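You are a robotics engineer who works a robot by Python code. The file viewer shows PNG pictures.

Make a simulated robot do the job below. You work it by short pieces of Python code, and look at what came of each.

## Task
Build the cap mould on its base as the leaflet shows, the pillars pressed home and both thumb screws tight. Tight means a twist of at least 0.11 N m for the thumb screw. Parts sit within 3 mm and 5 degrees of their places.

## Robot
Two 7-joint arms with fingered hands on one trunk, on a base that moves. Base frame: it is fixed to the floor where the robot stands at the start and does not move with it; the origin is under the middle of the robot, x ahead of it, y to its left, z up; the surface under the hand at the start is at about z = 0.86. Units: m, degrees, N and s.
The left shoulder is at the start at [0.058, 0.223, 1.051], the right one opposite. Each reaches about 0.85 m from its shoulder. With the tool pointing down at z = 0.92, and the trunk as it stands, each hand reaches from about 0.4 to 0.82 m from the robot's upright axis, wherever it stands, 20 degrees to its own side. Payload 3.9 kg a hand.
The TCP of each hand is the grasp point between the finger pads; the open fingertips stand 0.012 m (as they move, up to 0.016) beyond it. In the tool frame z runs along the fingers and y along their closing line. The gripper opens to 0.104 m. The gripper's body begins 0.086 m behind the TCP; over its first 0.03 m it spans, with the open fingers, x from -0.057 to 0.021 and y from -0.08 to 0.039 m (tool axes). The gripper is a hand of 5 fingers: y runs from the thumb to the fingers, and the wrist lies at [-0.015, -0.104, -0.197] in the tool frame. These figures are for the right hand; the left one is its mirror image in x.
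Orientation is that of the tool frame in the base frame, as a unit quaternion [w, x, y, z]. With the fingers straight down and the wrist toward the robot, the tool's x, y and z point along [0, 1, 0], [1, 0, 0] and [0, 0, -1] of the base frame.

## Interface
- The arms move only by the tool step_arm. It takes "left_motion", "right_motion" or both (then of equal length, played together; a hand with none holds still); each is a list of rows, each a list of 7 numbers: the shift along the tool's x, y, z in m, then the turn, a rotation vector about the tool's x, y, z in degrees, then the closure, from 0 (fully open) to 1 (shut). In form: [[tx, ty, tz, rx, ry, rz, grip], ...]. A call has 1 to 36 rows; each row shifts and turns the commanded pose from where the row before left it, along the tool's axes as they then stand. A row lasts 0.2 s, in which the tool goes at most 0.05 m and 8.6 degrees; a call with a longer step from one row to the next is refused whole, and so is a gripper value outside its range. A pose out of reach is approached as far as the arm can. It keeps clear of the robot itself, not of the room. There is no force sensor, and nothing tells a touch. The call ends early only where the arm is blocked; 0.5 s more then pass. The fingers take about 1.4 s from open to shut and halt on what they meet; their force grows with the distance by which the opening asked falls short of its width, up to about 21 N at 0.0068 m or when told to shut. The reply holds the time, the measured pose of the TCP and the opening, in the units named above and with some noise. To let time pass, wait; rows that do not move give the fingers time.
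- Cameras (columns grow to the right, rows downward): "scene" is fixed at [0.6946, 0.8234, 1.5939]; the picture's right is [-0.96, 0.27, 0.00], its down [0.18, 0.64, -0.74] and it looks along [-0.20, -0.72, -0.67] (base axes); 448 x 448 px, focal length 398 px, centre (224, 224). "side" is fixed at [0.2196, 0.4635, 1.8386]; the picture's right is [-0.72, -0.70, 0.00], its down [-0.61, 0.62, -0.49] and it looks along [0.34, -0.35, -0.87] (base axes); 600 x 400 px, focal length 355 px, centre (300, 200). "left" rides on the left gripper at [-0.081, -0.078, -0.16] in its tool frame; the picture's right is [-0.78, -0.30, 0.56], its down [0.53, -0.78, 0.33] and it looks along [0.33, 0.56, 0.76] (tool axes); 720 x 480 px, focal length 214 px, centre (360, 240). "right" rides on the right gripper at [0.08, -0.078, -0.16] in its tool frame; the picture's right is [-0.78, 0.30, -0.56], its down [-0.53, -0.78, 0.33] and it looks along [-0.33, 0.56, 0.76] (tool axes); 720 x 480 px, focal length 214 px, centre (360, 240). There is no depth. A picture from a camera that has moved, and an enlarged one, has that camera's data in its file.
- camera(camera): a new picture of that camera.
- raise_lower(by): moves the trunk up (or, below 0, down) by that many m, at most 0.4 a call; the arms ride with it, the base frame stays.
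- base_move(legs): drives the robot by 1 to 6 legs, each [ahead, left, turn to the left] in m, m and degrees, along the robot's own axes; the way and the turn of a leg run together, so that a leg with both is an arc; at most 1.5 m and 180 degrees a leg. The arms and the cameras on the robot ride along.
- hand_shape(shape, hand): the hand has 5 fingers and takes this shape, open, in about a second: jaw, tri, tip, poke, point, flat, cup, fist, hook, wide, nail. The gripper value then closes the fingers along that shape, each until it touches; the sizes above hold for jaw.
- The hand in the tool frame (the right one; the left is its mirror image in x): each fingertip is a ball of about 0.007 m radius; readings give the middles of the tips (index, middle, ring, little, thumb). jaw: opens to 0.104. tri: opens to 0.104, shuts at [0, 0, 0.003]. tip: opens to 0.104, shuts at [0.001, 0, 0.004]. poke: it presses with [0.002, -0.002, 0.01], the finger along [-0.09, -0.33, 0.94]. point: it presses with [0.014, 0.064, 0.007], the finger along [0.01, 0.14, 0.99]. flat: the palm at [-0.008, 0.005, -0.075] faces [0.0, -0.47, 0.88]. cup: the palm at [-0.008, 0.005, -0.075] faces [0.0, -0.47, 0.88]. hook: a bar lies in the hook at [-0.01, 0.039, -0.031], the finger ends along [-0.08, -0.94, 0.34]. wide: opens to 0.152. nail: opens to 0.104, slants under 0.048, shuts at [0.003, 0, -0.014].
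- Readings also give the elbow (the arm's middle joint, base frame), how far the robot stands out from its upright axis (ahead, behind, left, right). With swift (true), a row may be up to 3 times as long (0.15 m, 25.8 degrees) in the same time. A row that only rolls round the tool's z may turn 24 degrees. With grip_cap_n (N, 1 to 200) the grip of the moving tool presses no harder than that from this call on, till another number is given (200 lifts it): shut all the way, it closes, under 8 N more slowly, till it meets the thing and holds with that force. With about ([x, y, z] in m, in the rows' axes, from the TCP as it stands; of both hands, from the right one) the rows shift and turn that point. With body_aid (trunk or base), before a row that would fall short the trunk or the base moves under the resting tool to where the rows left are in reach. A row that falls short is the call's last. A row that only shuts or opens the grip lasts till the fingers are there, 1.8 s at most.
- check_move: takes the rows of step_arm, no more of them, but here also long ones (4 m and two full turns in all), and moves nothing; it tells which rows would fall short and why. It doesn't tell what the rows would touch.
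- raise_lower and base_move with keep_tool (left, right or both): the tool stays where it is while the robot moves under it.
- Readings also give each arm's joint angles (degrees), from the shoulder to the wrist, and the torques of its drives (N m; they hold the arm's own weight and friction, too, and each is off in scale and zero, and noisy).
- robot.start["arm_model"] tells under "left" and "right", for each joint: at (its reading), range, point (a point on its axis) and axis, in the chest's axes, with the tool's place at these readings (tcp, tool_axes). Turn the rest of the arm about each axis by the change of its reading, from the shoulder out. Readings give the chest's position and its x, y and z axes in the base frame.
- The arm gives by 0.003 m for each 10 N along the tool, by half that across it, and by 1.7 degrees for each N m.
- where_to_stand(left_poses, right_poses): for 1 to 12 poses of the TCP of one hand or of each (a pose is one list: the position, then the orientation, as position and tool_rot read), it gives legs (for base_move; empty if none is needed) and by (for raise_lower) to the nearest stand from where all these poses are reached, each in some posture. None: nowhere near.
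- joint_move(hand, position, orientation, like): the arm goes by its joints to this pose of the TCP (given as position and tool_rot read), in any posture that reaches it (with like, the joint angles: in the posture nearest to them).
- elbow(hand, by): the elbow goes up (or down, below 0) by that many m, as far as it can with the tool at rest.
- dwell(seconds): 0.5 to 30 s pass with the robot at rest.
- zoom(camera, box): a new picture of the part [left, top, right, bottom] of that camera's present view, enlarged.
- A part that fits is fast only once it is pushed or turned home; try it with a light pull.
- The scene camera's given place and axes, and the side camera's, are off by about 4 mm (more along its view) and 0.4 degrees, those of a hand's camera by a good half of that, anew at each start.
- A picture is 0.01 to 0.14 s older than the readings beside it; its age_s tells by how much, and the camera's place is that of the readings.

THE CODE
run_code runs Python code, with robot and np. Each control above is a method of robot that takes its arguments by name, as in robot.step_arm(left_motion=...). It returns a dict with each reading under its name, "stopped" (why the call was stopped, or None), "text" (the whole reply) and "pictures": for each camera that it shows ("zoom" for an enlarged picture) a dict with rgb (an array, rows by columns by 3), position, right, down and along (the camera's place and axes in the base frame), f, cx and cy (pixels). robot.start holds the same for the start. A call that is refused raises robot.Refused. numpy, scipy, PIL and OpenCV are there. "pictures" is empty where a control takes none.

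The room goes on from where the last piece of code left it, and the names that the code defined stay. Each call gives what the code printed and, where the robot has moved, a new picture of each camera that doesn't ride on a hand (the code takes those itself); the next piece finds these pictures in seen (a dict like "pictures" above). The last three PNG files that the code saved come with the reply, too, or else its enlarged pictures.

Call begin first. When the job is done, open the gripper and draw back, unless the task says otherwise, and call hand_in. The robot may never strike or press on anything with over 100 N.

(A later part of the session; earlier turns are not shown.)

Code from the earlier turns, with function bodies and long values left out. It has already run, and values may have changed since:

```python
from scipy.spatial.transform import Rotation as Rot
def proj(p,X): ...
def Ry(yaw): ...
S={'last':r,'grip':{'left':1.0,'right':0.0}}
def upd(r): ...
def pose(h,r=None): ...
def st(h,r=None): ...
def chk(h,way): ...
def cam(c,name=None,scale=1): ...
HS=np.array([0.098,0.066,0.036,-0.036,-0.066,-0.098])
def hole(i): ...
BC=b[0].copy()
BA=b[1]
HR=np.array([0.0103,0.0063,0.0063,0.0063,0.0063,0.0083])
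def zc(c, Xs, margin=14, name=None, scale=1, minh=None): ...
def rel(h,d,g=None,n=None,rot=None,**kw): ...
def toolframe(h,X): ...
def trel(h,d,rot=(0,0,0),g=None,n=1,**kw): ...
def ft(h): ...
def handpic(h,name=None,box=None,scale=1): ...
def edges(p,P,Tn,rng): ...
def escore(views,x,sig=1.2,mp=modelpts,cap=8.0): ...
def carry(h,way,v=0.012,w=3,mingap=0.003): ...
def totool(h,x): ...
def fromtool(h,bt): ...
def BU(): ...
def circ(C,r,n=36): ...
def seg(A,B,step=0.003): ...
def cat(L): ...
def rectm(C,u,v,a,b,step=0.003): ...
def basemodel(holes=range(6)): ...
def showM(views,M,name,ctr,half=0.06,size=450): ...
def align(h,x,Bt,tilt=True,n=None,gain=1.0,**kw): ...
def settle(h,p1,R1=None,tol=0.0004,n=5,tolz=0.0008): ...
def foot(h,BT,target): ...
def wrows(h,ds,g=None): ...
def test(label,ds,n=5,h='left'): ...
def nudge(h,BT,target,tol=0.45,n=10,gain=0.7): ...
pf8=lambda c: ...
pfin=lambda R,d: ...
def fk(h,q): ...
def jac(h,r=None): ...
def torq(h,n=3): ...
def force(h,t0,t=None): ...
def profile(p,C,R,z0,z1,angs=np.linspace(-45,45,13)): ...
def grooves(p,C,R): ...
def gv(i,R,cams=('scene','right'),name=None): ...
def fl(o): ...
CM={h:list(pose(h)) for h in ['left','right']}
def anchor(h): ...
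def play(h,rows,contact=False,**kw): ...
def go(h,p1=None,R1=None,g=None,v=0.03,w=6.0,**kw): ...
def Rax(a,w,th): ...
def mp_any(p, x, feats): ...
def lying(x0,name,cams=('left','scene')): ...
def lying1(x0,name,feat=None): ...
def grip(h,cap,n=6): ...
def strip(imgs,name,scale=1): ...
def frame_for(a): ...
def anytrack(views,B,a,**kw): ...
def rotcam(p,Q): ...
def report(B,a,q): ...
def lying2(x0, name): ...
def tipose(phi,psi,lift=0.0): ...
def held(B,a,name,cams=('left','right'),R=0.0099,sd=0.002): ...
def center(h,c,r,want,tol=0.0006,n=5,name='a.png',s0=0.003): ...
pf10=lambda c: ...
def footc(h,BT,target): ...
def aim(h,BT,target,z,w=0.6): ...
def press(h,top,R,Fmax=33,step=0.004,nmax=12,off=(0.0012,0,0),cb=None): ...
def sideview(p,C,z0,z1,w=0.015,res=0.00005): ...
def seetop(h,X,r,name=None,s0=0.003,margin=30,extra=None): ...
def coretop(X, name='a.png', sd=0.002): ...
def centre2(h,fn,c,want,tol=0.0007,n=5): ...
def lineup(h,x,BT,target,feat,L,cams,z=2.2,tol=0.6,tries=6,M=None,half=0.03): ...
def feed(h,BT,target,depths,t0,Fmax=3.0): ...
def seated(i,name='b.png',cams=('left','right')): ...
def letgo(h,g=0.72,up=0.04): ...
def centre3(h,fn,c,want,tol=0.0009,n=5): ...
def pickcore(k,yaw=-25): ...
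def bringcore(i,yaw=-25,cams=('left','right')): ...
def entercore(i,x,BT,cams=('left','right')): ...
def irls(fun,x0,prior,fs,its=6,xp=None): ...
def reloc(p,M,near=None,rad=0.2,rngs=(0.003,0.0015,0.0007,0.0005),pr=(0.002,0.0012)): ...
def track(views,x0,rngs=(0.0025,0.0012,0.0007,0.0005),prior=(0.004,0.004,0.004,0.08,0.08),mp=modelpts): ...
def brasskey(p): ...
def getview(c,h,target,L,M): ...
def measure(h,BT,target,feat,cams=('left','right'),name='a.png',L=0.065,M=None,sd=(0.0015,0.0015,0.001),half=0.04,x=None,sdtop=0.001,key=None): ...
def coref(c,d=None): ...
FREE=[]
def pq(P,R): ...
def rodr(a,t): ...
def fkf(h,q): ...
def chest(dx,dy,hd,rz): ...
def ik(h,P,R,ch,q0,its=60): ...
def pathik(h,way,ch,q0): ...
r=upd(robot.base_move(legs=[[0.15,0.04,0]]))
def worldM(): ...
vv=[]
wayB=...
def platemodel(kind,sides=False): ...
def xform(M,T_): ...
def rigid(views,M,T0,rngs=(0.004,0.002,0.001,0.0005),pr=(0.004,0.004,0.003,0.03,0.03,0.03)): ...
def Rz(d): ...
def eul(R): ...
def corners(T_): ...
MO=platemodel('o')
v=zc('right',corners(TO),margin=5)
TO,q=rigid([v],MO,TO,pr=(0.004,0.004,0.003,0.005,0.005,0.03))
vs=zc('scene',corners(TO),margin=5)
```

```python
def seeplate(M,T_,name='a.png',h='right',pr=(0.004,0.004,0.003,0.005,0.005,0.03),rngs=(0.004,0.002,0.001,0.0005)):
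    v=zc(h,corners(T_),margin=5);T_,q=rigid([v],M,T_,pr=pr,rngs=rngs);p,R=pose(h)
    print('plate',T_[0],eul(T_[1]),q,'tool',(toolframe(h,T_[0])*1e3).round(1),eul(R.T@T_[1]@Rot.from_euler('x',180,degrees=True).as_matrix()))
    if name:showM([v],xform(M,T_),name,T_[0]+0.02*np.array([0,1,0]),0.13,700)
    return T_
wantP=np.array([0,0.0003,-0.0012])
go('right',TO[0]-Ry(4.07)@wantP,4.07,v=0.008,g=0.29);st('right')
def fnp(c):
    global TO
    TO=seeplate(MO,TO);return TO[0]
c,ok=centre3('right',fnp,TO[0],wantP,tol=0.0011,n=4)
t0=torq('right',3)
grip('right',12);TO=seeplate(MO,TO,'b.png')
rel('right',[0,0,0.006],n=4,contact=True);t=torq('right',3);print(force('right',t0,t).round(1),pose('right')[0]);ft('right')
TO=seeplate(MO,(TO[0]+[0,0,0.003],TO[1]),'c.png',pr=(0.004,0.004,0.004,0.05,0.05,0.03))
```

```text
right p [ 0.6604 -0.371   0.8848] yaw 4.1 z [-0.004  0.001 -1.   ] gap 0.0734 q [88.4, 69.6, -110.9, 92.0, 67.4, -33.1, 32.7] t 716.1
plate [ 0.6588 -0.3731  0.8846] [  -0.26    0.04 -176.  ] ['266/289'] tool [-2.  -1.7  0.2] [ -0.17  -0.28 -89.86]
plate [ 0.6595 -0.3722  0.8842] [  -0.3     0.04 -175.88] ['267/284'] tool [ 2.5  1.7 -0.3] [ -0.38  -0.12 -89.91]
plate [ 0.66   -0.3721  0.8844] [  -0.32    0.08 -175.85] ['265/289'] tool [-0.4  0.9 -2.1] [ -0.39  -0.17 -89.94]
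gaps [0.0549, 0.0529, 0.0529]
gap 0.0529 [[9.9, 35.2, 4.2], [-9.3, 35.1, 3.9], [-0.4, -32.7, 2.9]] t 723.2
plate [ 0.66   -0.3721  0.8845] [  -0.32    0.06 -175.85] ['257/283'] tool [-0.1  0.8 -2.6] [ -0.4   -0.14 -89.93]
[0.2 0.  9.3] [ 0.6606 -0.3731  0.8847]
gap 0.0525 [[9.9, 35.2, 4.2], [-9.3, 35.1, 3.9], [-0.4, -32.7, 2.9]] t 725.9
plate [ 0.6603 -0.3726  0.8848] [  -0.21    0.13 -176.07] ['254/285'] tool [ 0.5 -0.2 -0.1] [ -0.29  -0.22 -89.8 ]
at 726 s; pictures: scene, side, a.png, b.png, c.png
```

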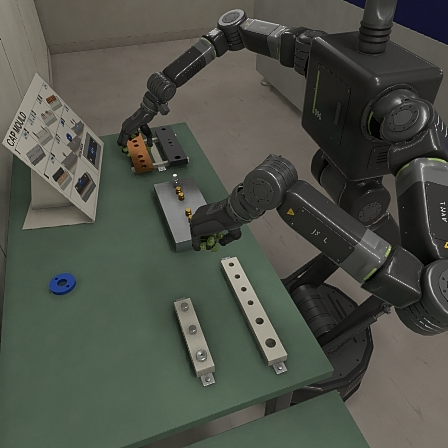

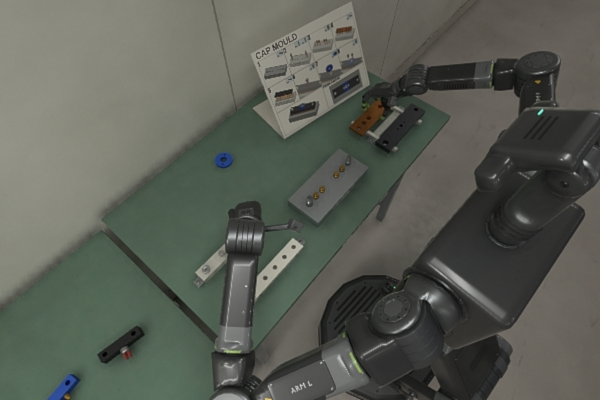

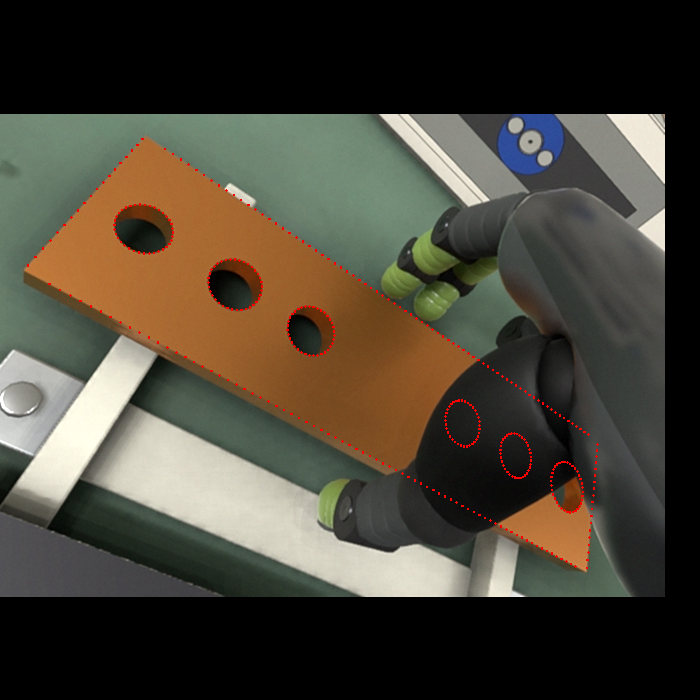

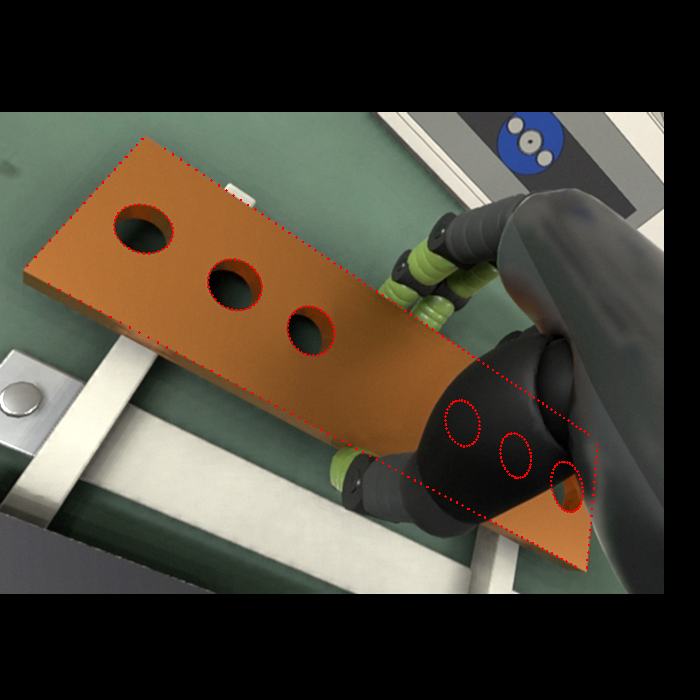

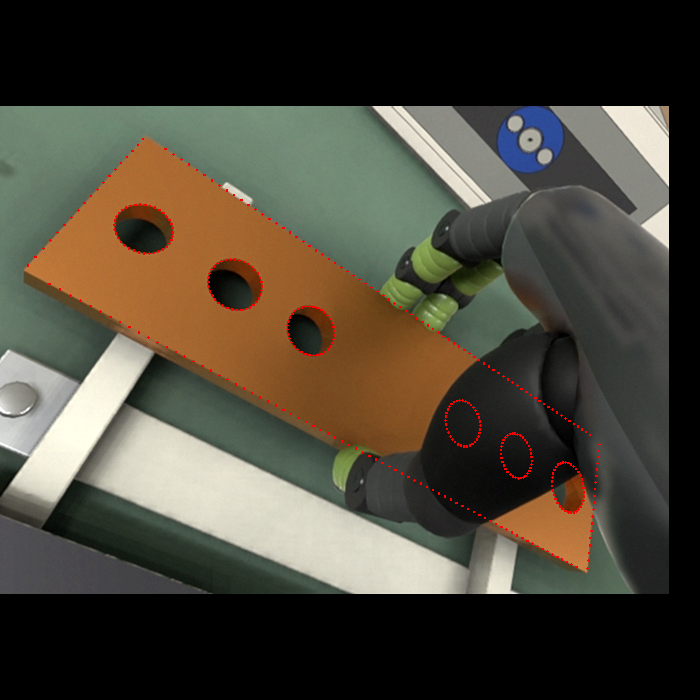

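```python
rel('right',[0,0,-0.004],n=3,contact=True);trel('right',[0,0,0],g=0.29,contact=True);upd(robot.dwell(seconds=0.5))
wantP=np.array([0,0.0005,-0.004])
TO=seeplate(MO,TO);go('right',TO[0]-Ry(4.07)@wantP,4.07,v=0.003)
c,ok=centre3('right',fnp,TO[0],wantP,tol=0.0011,n=4)
t0=torq('right',3)
grip('right',200);TO=seeplate(MO,TO,'b.png')
rel('right',[0,0,0.009],n=5,contact=True);t=torq('right',2);print(force('right',t0,t).round(1),pose('right')[0]);ft('right')
PRF=(0.004,0.004,0.004,0.05,0.05,0.03)
TO=seeplate(MO,(TO[0]+[0,0,0.003],TO[1]),'c.png',pr=PRF)
for i in range(3):
    upd(robot.dwell(seconds=4));ft('right');TO=seeplate(MO,TO,'c.png',pr=PRF)
```

```text
plate [ 0.6598 -0.3734  0.8837] [  -0.21    0.14 -176.1 ] ['263/285'] tool [-2.3 -0.3 -0.2] [ -0.29  -0.22 -89.69]
plate [ 0.6597 -0.3726  0.8839] [  -0.29    0.12 -176.14] ['261/282'] tool [-0.   1.1 -5. ] [ -0.37  -0.21 -89.64]
gaps [0.0527, 0.0496, 0.0496]
gap 0.0496 [[8.9, 34.7, 4.2], [-9.7, 35.3, 3.9], [-0.6, -32.1, 3.4]] t 734.6
plate [ 0.6597 -0.3726  0.884 ] [  -0.31    0.1  -176.15] ['254/275'] tool [ 0.1  0.6 -4.9] [ -0.39  -0.18 -89.63]
[-0.4  0.2 10.2] [ 0.66   -0.3741  0.886 ]
gap 0.0483 [[8.5, 33.9, 3.9], [-9.1, 34.5, 3.9], [-0.3, -32.7, 3.1]] t 736.9
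plate [ 0.6596 -0.3739  0.8877] [  -0.13    0.42 -176.65] ['259/280'] tool [ 0.2 -0.4 -1.7] [ -0.38  -0.34 -89.62]
gap 0.0483 [[8.5, 33.9, 3.9], [-9.1, 34.5, 3.9], [-0.3, -32.7, 3.1]] t 740.9
plate [ 0.6596 -0.374   0.8876] [  -0.1     0.45 -176.65] ['254/279'] tool [ 0.2 -0.4 -1.7] [ -0.35  -0.37 -89.62]
gap 0.0485 [[8.2, 34.1, 3.9], [-7.6, 34.2, 3.6], [0.0, -33.3, 2.7]] t 744.9
plate [ 0.6597 -0.3743  0.8877] [   0.35    0.23 -176.15] ['247/275'] tool [-0.2 -0.3 -1.8] [  0.1   -0.15 -90.12]
gap 0.0477 [[8.2, 34.1, 3.9], [-7.6, 34.2, 3.6], [0.9, -32.7, 2.6]] t 748.9
plate [ 0.6596 -0.3741  0.8876] [   0.25    0.43 -176.59] ['253/281'] tool [ 0.1 -0.4 -1.7] [  0.    -0.35 -89.68]
at 749 s; pictures: scene, side, a.png, b.png, c.png
```

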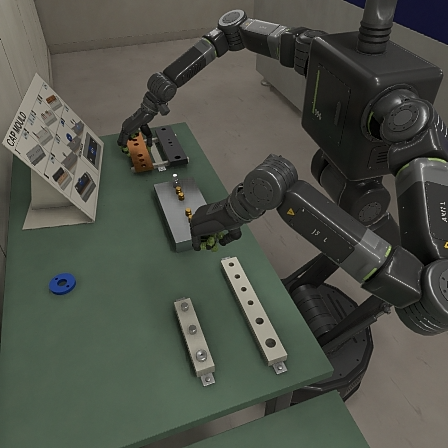

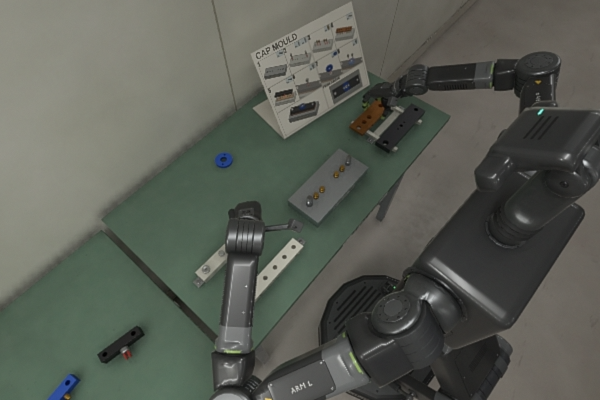

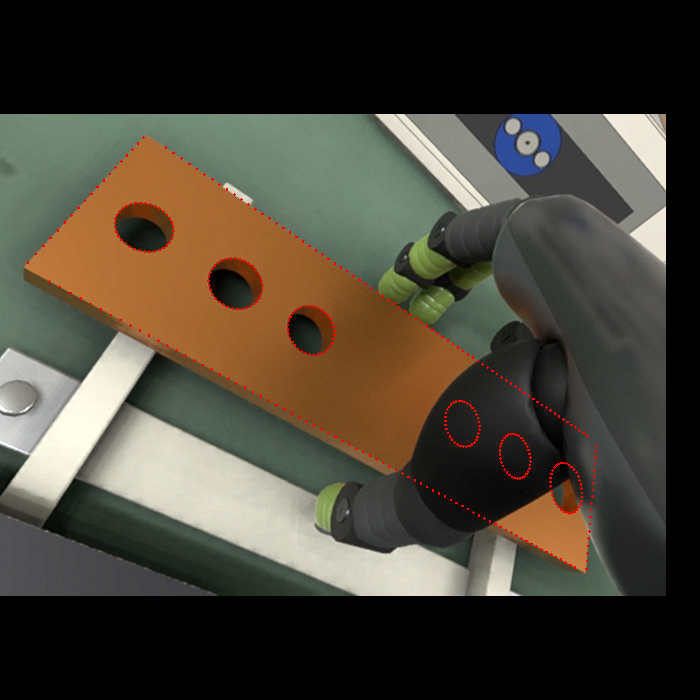

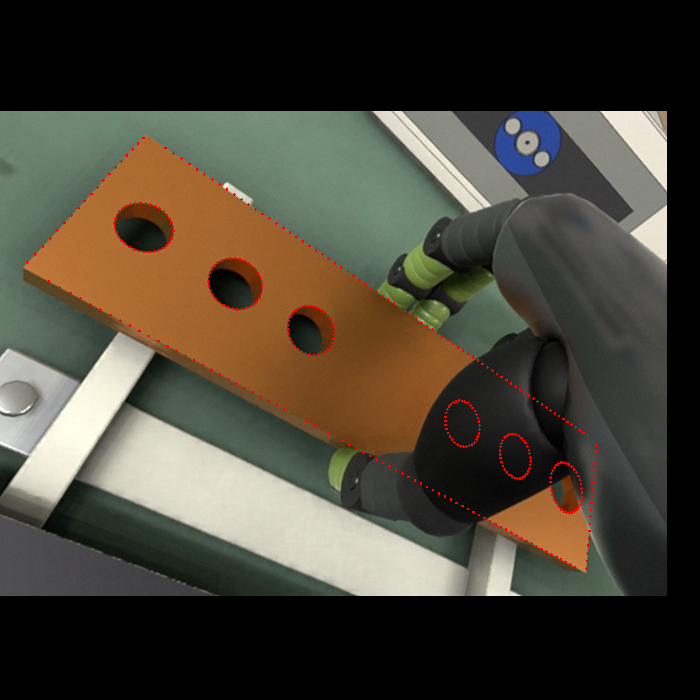

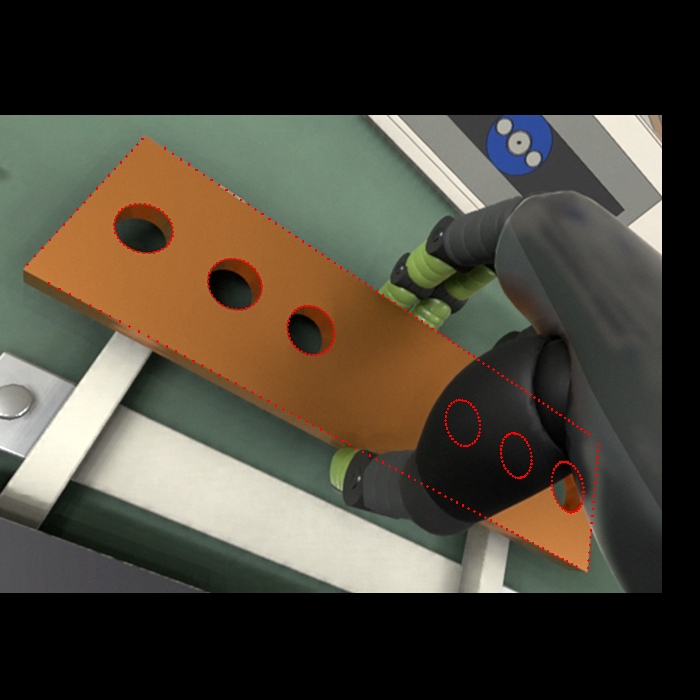

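```python
def smoothgo(h,p1,R1=None,v=0.012,w=3.0,contact=True,**kw):
    p,R=CM[h];R1=R if R1 is None else (Ry(R1) if np.isscalar(R1) else R1);p1=np.array(p1,float)
    rv=Rot.from_matrix(R.T@R1).as_rotvec();n=int(np.ceil(1.5*max(np.linalg.norm(p1-p)/v,np.degrees(np.linalg.norm(rv))/w,2)))
    t=np.linspace(0,1,n+1);s=3*t**2-2*t**3;rows=[];Rc=R.copy()
    for ds in np.diff(s):
        rows.append([float(x) for x in list(Rc.T@(p1-p)*ds)+list(np.degrees(rv*ds))+[S['grip'][h]]]);Rc=Rc@Rot.from_rotvec(rv*ds).as_matrix()
    return play(h,rows,contact=contact,**kw)
print(CM['right'][0],pose('right')[0])
smoothgo('right',CM['right'][0]+[0,0,0.01],v=0.004);ft('right')
TO=seeplate(MO,(TO[0]+[0,0,0.01],TO[1]),'c.png',pr=PRF)
zc('scene',[TO[0]],name='a.png',scale=2)
zc('left',[TO[0]],name='b.png',scale=1.5)
chk('right',[([0.66,-0.372,0.975],4)]+wayB+[([0.569,-0.027,0.905],184)]);st('right')
```

```text
[ 0.6591 -0.3733  0.8885] [ 0.66   -0.3741  0.8859]
gap 0.0481 [[9.4, 34.1, 3.8], [-9.6, 33.9, 4.0], [0.9, -32.7, 2.6]] t 750.8
plate [ 0.6585 -0.3739  0.9011] [   0.34    0.32 -176.46] ['250/281'] tool [-0.9 -1.8 -2.9] [  0.09  -0.25 -89.81]
every row is in reach
right fingertips at the last pose, as now bent (base frame): [[0.534, -0.039, 0.902], [0.533, -0.021, 0.902], [0.57, -0.002, 0.972], [0.571, 0.01, 0.977], [0.6, -0.025, 0.903]]
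right p [ 0.6603 -0.3729  0.8982] yaw 3.7 z [ 0.002 -0.004 -1.   ] gap 0.0481 q [89.2, 70.9, -109.1, 93.8, 67.2, -35.7, 32.9] t 750.8
at 751 s; pictures: scene, side, c.png, a.png, b.png
```

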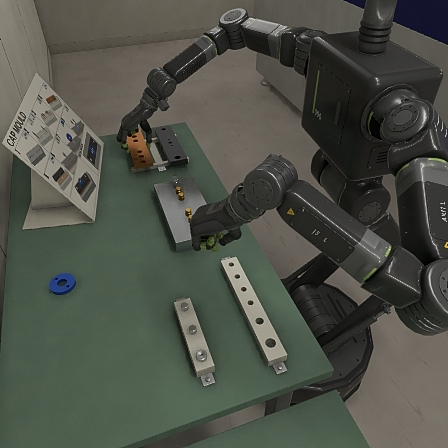

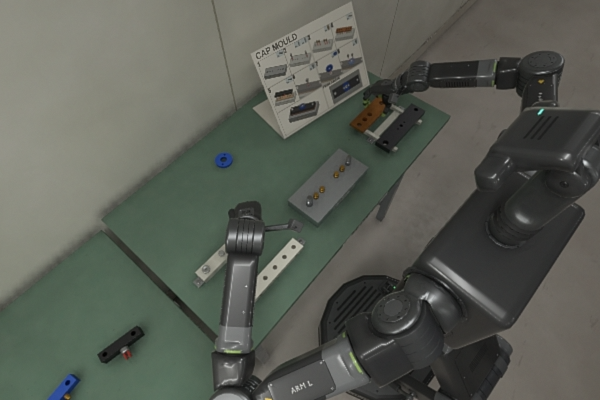

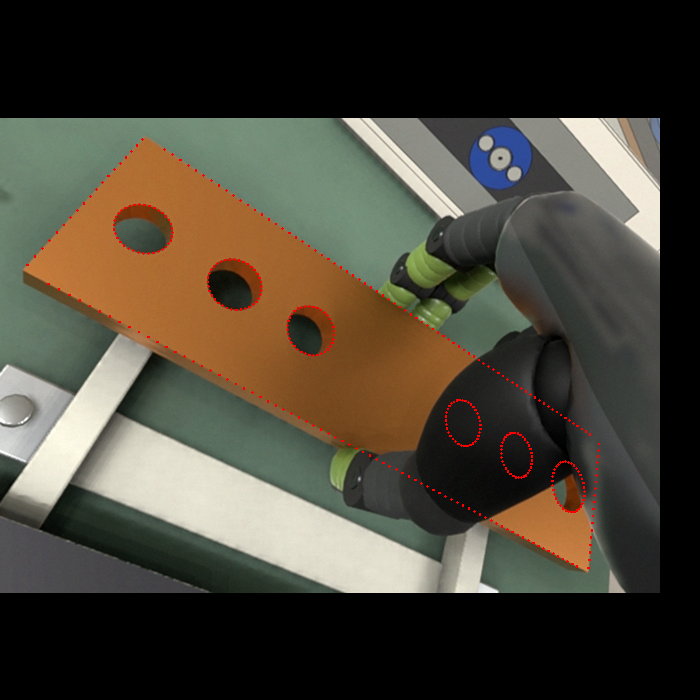

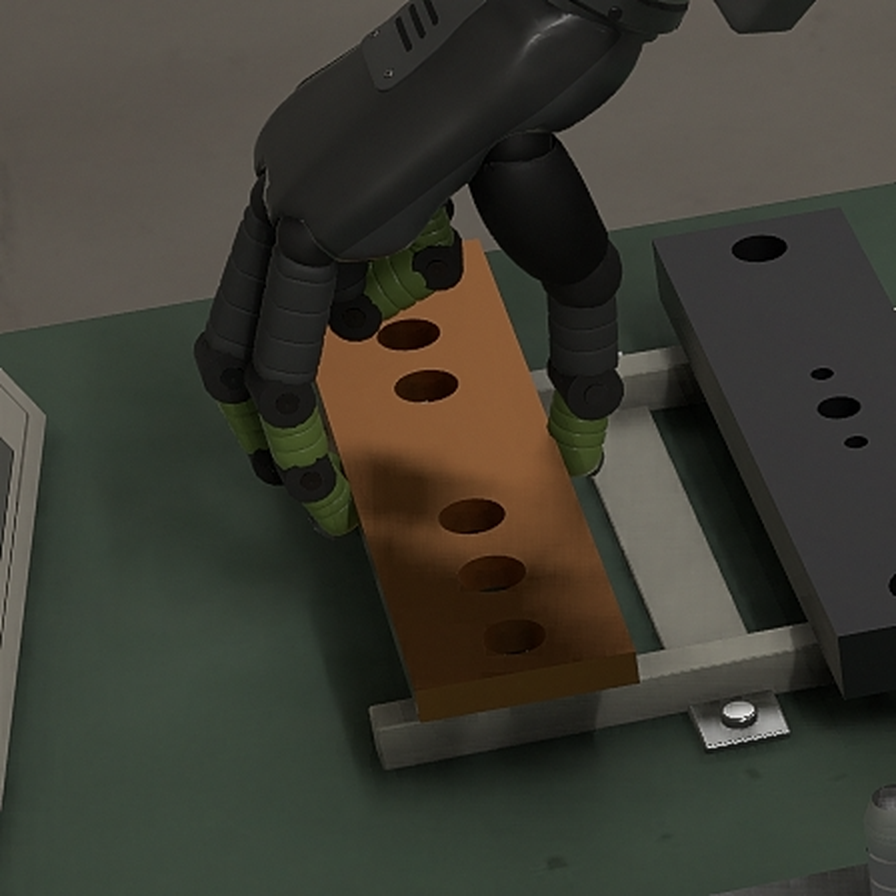

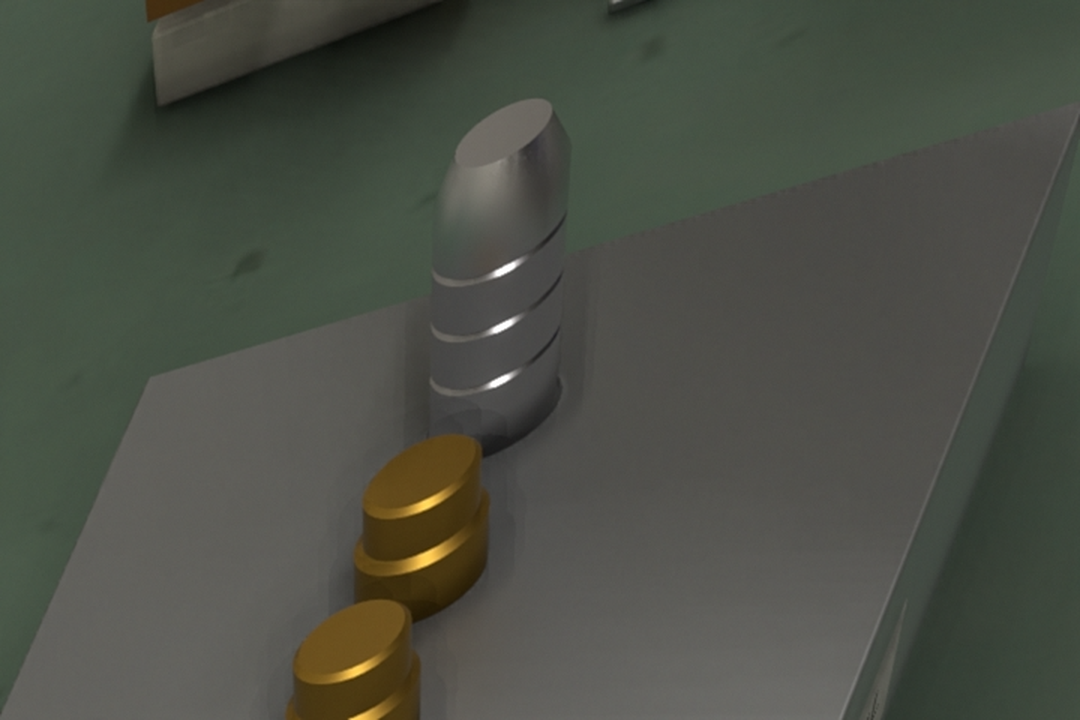

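```python
def inhand(M,Tt,name=None,h='right',box=(150,130,480,350)):
    q=handpic(h,box=list(box));Tt,n=rigid([q],M,Tt,pr=(0.003,0.003,0.003,0.04,0.04,0.03))
    print('in hand',(Tt[0]*1e3).round(1),eul(Tt[1]@Rot.from_euler('x',180,degrees=True).as_matrix()),n,'gap',S['last'][h+'_finger_gap'],'t',S['last']['clock'])
    if name:showM([q],xform(M,Tt),name,Tt[0]+[0.02,0,0],0.13,700)
    return Tt
p,R=pose('right');TT=(np.array([0,0,-0.004]),R.T@TO[1]);TT=inhand(MO,TT,'a.png');TT0=TT
def leg(P,R,M,**kw):
    global TT
    smoothgo('right',P,R,**kw);TT=inhand(M,TT,'a.png');st('right')
    bad=np.linalg.norm(TT[0]-TT0[0])>0.002 or np.degrees(Rot.from_matrix(TT[1]@TT0[1].T).magnitude())>3 or S['last']['stopped']
    return not bad
for P,R in [([0.655,-0.37,0.93],4),([0.63,-0.33,0.975],4)]+wayB[1:3]:
    if not leg(P,R,MO):break
```

```text
in hand [ 0.4 -1.  -2.6] [  0.05  -0.22 -89.76] ['241/271'] gap 0.0481 t 750.8
in hand [ 0.5 -0.9 -2.4] [  0.01  -0.19 -90.02] ['244/274'] gap 0.0477 t 752.0
right p [ 0.6552 -0.3687  0.931 ] yaw 3.7 z [ 0.002 -0.004 -1.   ] gap 0.0477 q [92.8, 72.6, -108.4, 96.8, 68.9, -39.9, 32.0] t 752.0
in hand [ 0.5 -0.9 -2.2] [  0.26  -0.29 -90.  ] ['248/267'] gap 0.0476 t 754.3
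right p [ 0.6294 -0.3304  0.9756] yaw 3.7 z [ 0.003 -0.003 -1.   ] gap 0.0476 q [96.8, 75.4, -104.9, 108.3, 65.5, -49.7, 39.3] t 754.3
in hand [ 0.3 -0.8 -2.1] [  0.15  -0.36 -89.75] ['246/279'] gap 0.0477 t 758.5
right p [ 0.6108 -0.2893  0.9749] yaw 39.8 z [ 0.001 -0.003 -1.   ] gap 0.0477 q [96.4, 74.6, -104.7, 103.8, 98.2, -44.4, -15.2] t 758.5
in hand [ 0.2 -0.9 -2.1] [  0.21  -0.24 -89.84] ['241/275'] gap 0.0477 t 762.7
right p [ 0.5898 -0.2395  0.9762] yaw 79.4 z [-0.    -0.002 -1.   ] gap 0.0477 q [92.9, 65.9, -99.9, 95.6, 122.0, -60.2, -60.7] t 762.7
at 763 s; pictures: scene, side, a.png
```

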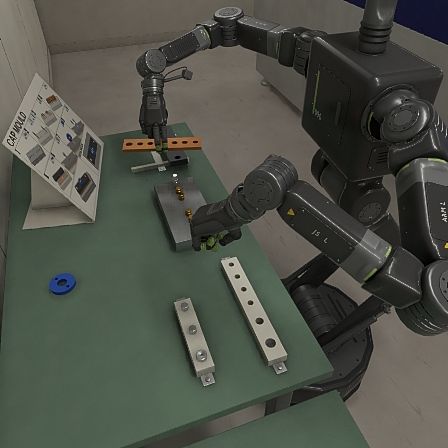

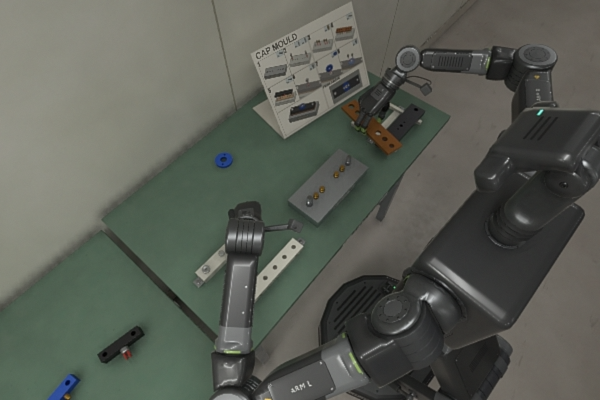

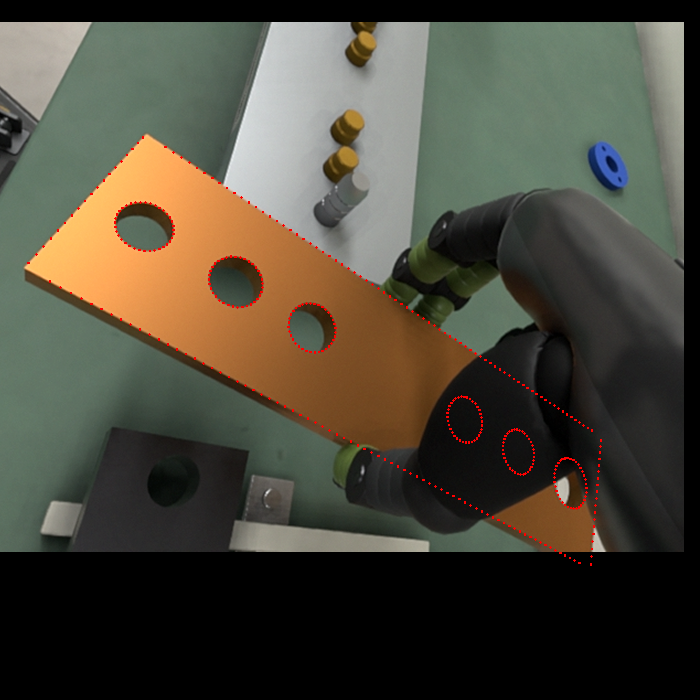

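```python
for P,R in wayB[3:6]+[([0.569,-0.027,0.957],184)]:
    if not leg(P,R,MO):break
```

```text
in hand [ 0.3 -0.9 -2. ] [  0.31  -0.45 -89.88] ['242/261'] gap 0.0477 t 767.6
right p [ 0.5767 -0.1894  0.974 ] yaw 119.9 z [-0.001  0.002 -1.   ] gap 0.0477 q [89.3, 51.5, -96.4, 86.2, 127.0, -80.9, -90.7] t 767.6
in hand [ 0.6 -1.  -1.7] [  0.65  -0.75 -89.5 ] ['237/263'] gap 0.0476 t 771.3
right p [ 0.566  -0.1301  0.9745] yaw 154.7 z [ 0.001 -0.002 -1.   ] gap 0.0476 q [88.4, 35.8, -95.4, 80.7, 123.9, -95.9, -109.9] t 771.3
in hand [ 0.3 -0.9 -1.8] [  1.51  -0.48 -89.65] ['213/263'] gap 0.0478 t 775.2
right p [ 0.5664 -0.0801  0.9756] yaw -176.4 z [ 0.003  0.    -1.   ] gap 0.0478 q [89.8, 22.3, -96.9, 75.9, 119.5, -106.2, -127.7] t 775.2
in hand [ 0.4 -0.8 -1.4] [  1.35  -0.72 -89.5 ] ['226/257'] gap 0.0478 t 777.2
right p [ 0.571  -0.0254  0.9564] yaw -176.4 z [ 0.003  0.    -1.   ] gap 0.0478 q [86.2, 13.5, -96.0, 68.3, 117.6, -104.6, -126.8] t 777.2
at 777 s; pictures: scene, side, a.png
```

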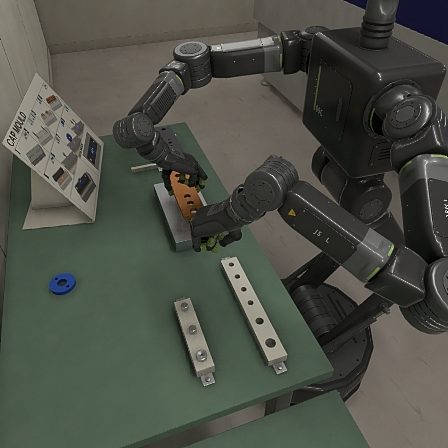

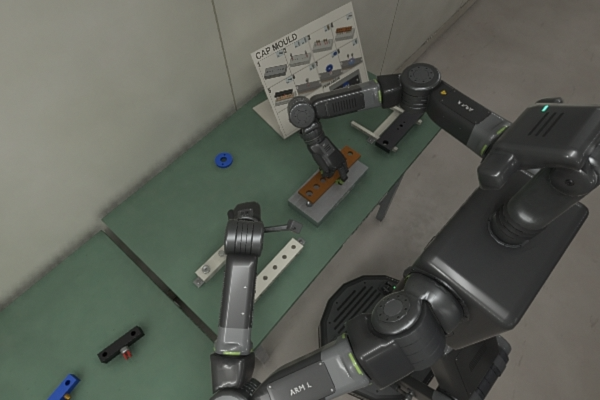

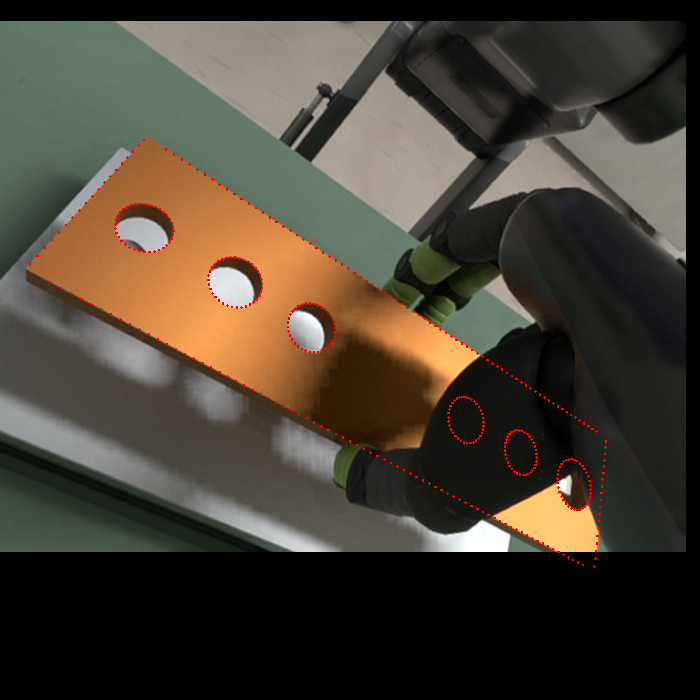

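```python
def baseoutline():
    u,v=BU();return cat(rectm(BC,u,v,0.13,0.06))
def plateviews(Tw,cams,Mw=None):
    Mw=Mw or baseoutline();u,v=BU();vv=[]
    pts=corners(Tw)+[BC+u*a+v*b for a in(-0.13,0.13) for b in(-0.06,0.06)]
    for c in cams:
        w=zc(c,pts,margin=3)
        w=reloc(w,Mw,BC,rngs=(0.005,0.003,0.0015,0.0007),pr=(0.004,0.003)) if c in('left','right') else reloc(w,Mw,BC,rngs=(0.001,0.0005),pr=(0.0001,0.0002))
        vv.append(w)
    return vv
def platepose(M,TT,cams=('right','left','side','scene'),name='a.png',zt=0.0,Tw=None,h='right',Mw=None):
    p,R=pose(h);Tw=Tw or (p+R@TT[0],R@TT[1]);vv=plateviews(Tw,cams,Mw)
    Tw,q=rigid(vv,M,Tw,pr=PRF);u,v=BU()
    e=[Tw[0]+Tw[1]@np.array([0,s,0])-hole(i) for s,i in[(0.098,0),(-0.098,5)]]
    print('centre',((Tw[0]-BC)*1e3).round(1),'rot',eul(Rz(-np.degrees(BA))@Tw[1]),'thick end',(e[0]*1e3).round(1),'thin end',(e[1]*1e3).round(1),q,[(w['shift']*1e3).round(1).tolist() for w in vv],[w['q'] for w in vv])
    if name:
        MM=cat([xform(M,Tw),Mw or baseoutline()]);showM(vv[:2],MM,name,BC+[0,0,0.02],0.15,700)
        if len(vv)>2:showM(vv[2:],MM,'b.png',BC+[0,0,0.02],0.15,700)
    return Tw
Tw=platepose(MO,TT)
```

```text
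centre [-0.6  1.2 62.5] rot [ 1.85  0.25 -1.01] thick end [ 1.1  1.2 65.7] thin end [-2.3  1.1 59.3] ['191/265', '134/290', '179/332', '191/306'] [[0.2, 0.4, 0.1], [-1.5, 1.3, 2.2], [-0.1, 0.0, 0.1], [0.3, -0.1, 0.1]] ['143/252', '147/252', '157/252', '117/252']
at 777 s; pictures: a.png, b.png
```

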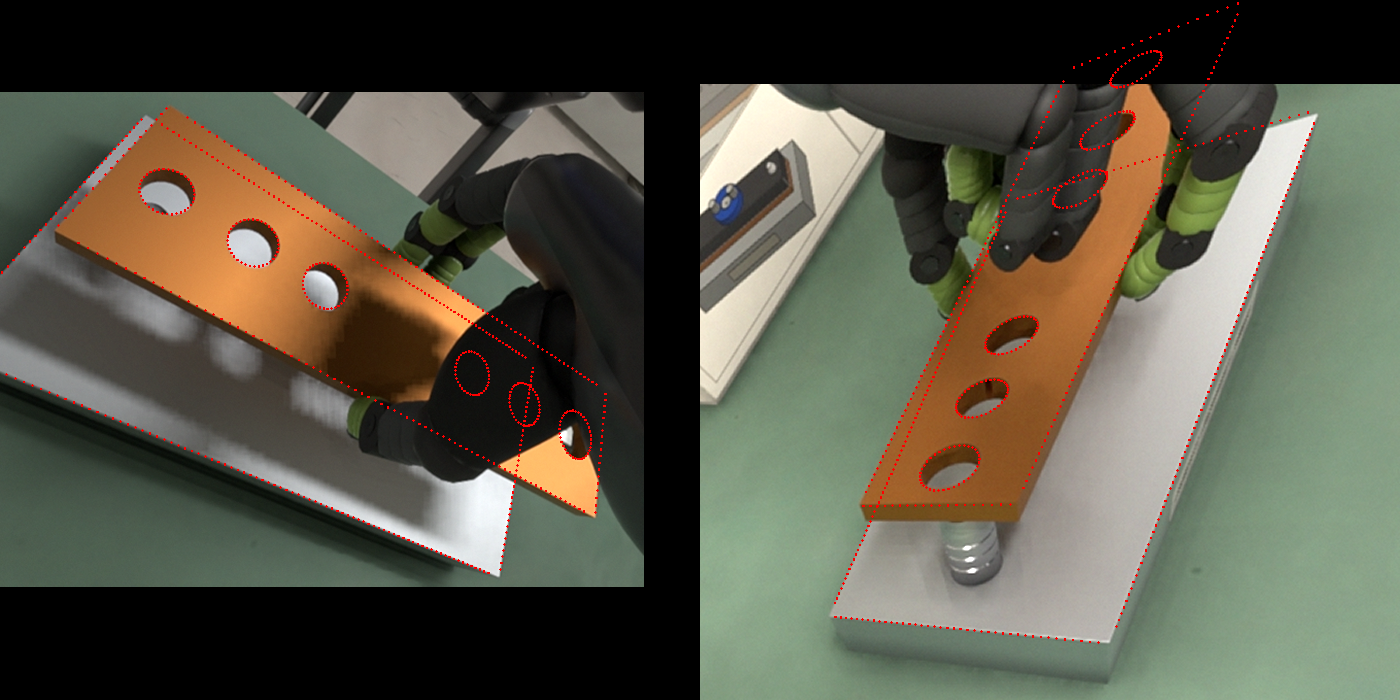

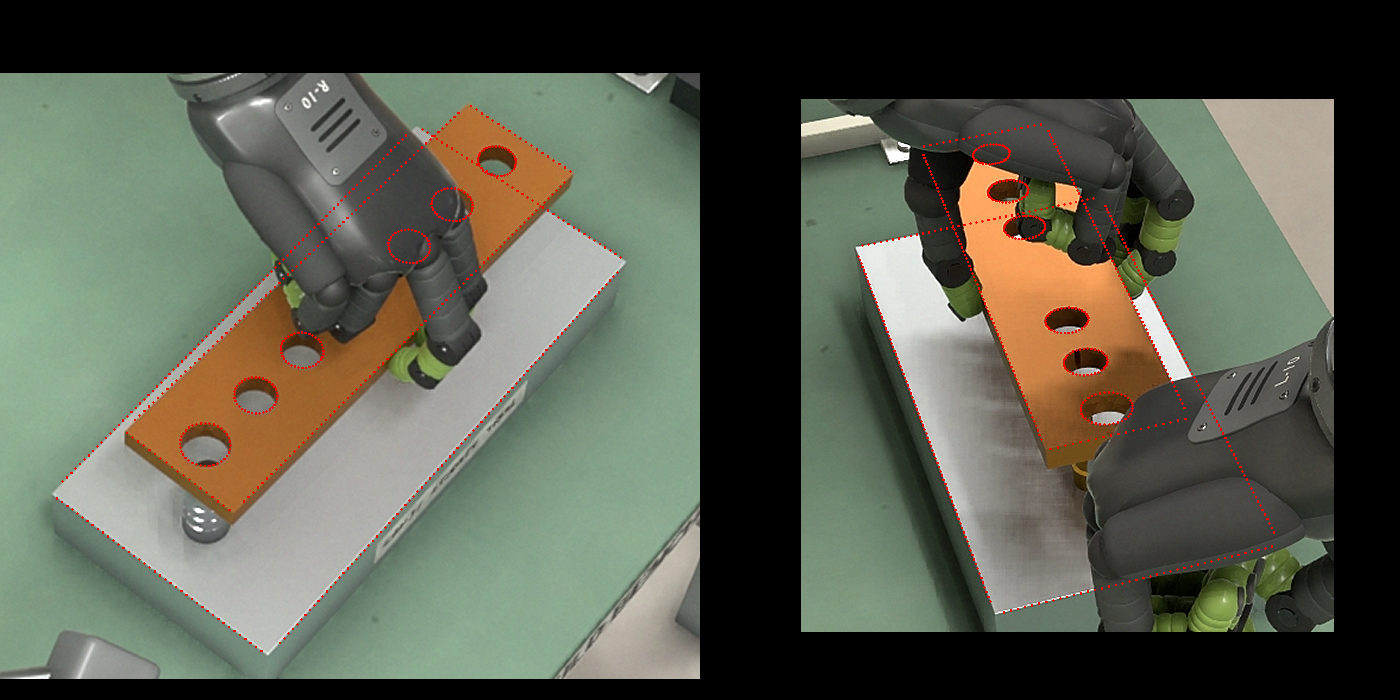

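```python
def platemove(h,Tw,ztop,gain=1.0,n=4,rotgain=1.0,use_cm=0.5):
    p,R=pose(h);Rg=Rz(np.degrees(BA));Q=Rot.from_rotvec(Rot.from_matrix(Rg@Tw[1].T).as_rotvec()*rotgain).as_matrix()
    tgt=BC+[0,0,ztop];tgt[:2]=Tw[0][:2]+gain*(tgt[:2]-Tw[0][:2])
    p1=tgt+Q@(p-Tw[0]);R1=Q@R
    d=p1-p;d[:2]+=use_cm*(p-CM[h][0])[:2].clip(-0.001,0.001)
    smoothgo(h,CM[h][0]+d,Q@CM[h][1],v=0.005,w=1.0)
    p2,R2=pose(h);return (p2+R2@R.T@(Tw[0]-p),R2@R.T@Tw[1])
Tp_=platemove('right',Tw,0.053)
Tw=platepose(MO,TT,Tw=Tp_);TT=inhand(MO,TT)
```

```text
centre [ 1.6 -1.7 51.6] rot [ 0.55 -2.18  0.45] thick end [ 0.8 -1.8 52.5] thin end [ 2.4 -1.7 50.6] ['74/227', '130/320', '118/329', '53/284'] [[-1.9, -2.1, -6.5], [-1.9, 2.8, 5.3], [-0.1, 0.0, 0.1], [0.3, -0.1, 0.1]] ['189/252', '154/252', '161/252', '117/252']
in hand [ 0.3 -0.9 -1.6] [  1.44  -0.63 -89.48] ['229/262'] gap 0.0478 t 778.3
at 778 s; pictures: scene, side, a.png, b.png
```

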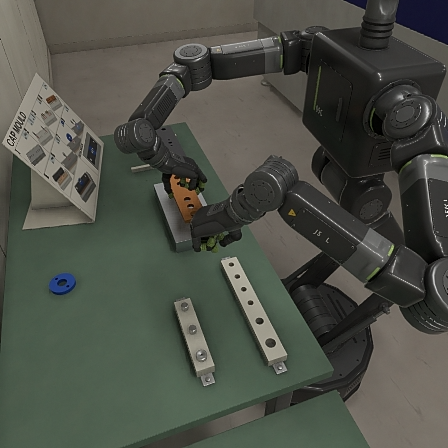

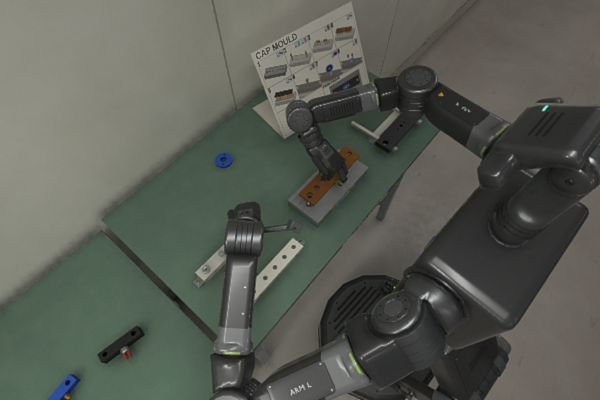

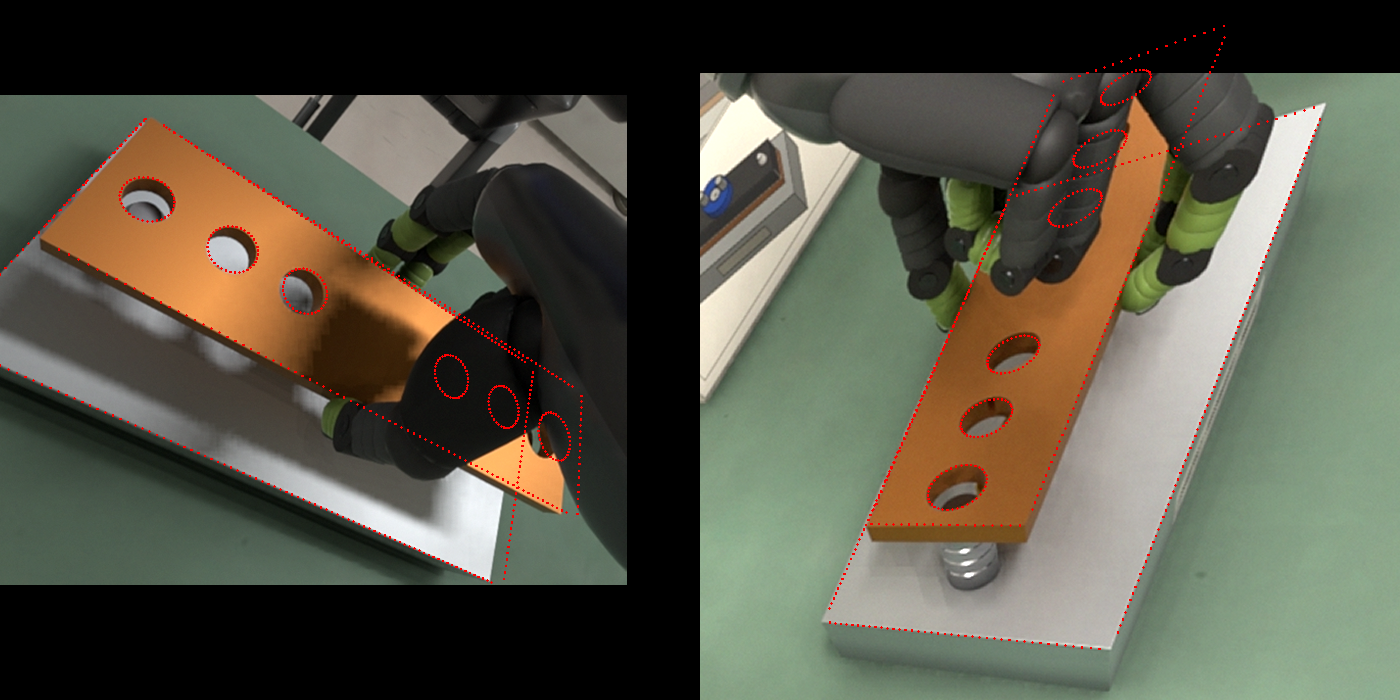

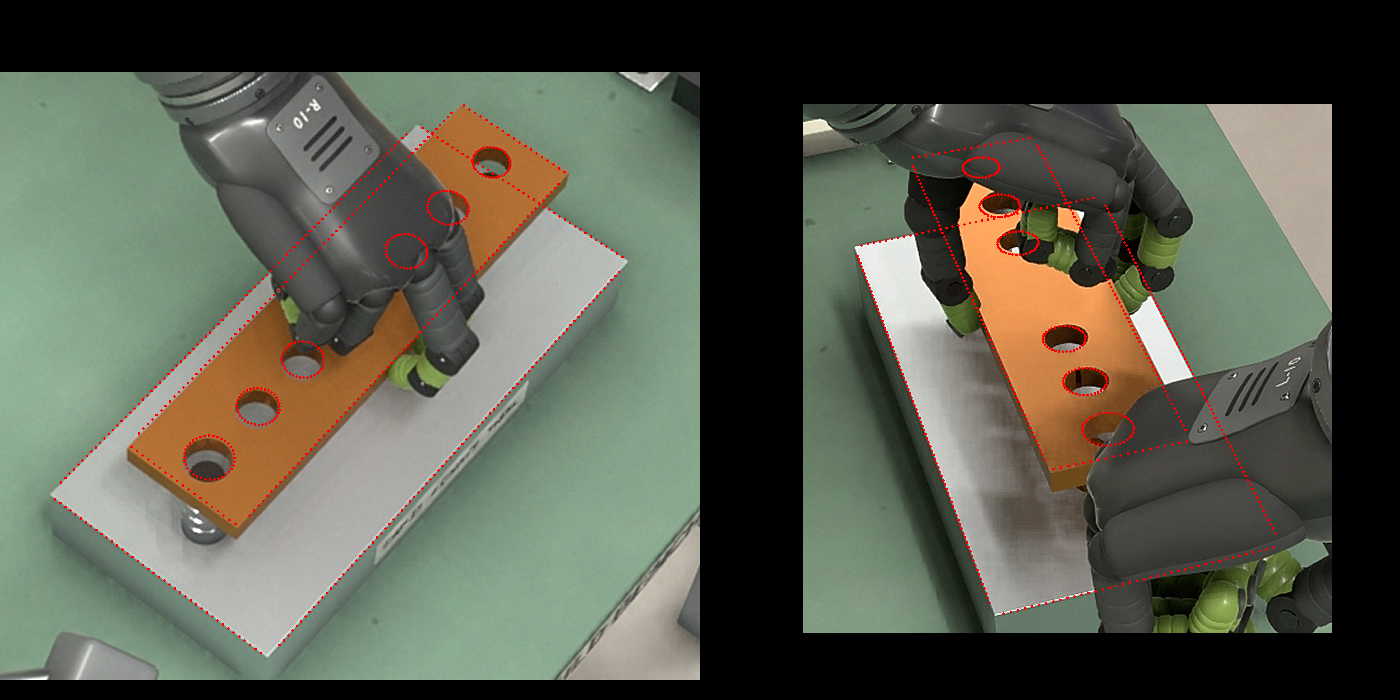

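```python
def unhidden(M,o,boxes):
    P,Tn=M;keep=np.ones(len(P),bool)
    for Tb,lo,hi in boxes:
        a=(P-Tb[0])@Tb[1];b=Tb[1].T@(o-Tb[0]);d=b-a
        with np.errstate(divide='ignore',invalid='ignore'):
            t1=(np.array(lo)-a)/d;t2=(np.array(hi)-a)/d
        tn=np.minimum(t1,t2).max(1);tf=np.maximum(t1,t2).min(1);keep&=~((tn<tf)&(tf>0.0)&(tn<1))
    return P[keep],Tn[keep]
def handboxes(h):
    s=1 if h=='right' else -1;xs=sorted([-0.06*s,0.026*s]);T_=pose(h)
    return [(T_,[xs[0],-0.075,-0.2],[xs[1],0.06,-0.035]),(T_,[-0.02,0.026,-0.04],[0.02,0.075,0.014]),(T_,[-0.014,-0.06,-0.04],[0.014,-0.024,0.014])]
def plateviews(Tw,cams,Mw=None,th=0.01):
    Mw=Mw or baseoutline();u,v=BU();vv=[]
    pts=corners(Tw)+[BC+u*a+v*b for a in(-0.13,0.13) for b in(-0.06,0.06)]
    boxes=[(Tw,[-0.033,-0.119,-th-0.003],[0.033,0.119,0.003])]+handboxes('right')+handboxes('left')+S.get('boxes',[])
    for c in cams:
        w=zc(c,pts,margin=3);Mv=unhidden(Mw,w['position'],boxes)
        w=reloc(w,Mv,BC,rngs=(0.004,0.002,0.001,0.0006),pr=(0.003,0.002)) if c in('left','right') else reloc(w,Mv,BC,rngs=(0.001,0.0005),pr=(0.0001,0.0002))
        w['Mv']=Mv;vv.append(w)
    return vv
Tw=platepose(MO,TT,Tw=Tp_)
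```

```text
centre [ 0.6 -0.3 53. ] rot [-0.01  0.18  0.25] thick end [ 0.2 -0.3 53. ] thin end [ 1.  -0.2 53. ] ['160/268', '160/312', '285/332', '183/286'] [[-1.5, -0.3, 0.2], [-1.5, 1.3, 2.9], [-0.1, 0.1, 0.0], [0.2, 0.0, -0.0]] ['57/57', '105/105', '124/161', '50/50']
at 778 s; pictures: a.png, b.png
```

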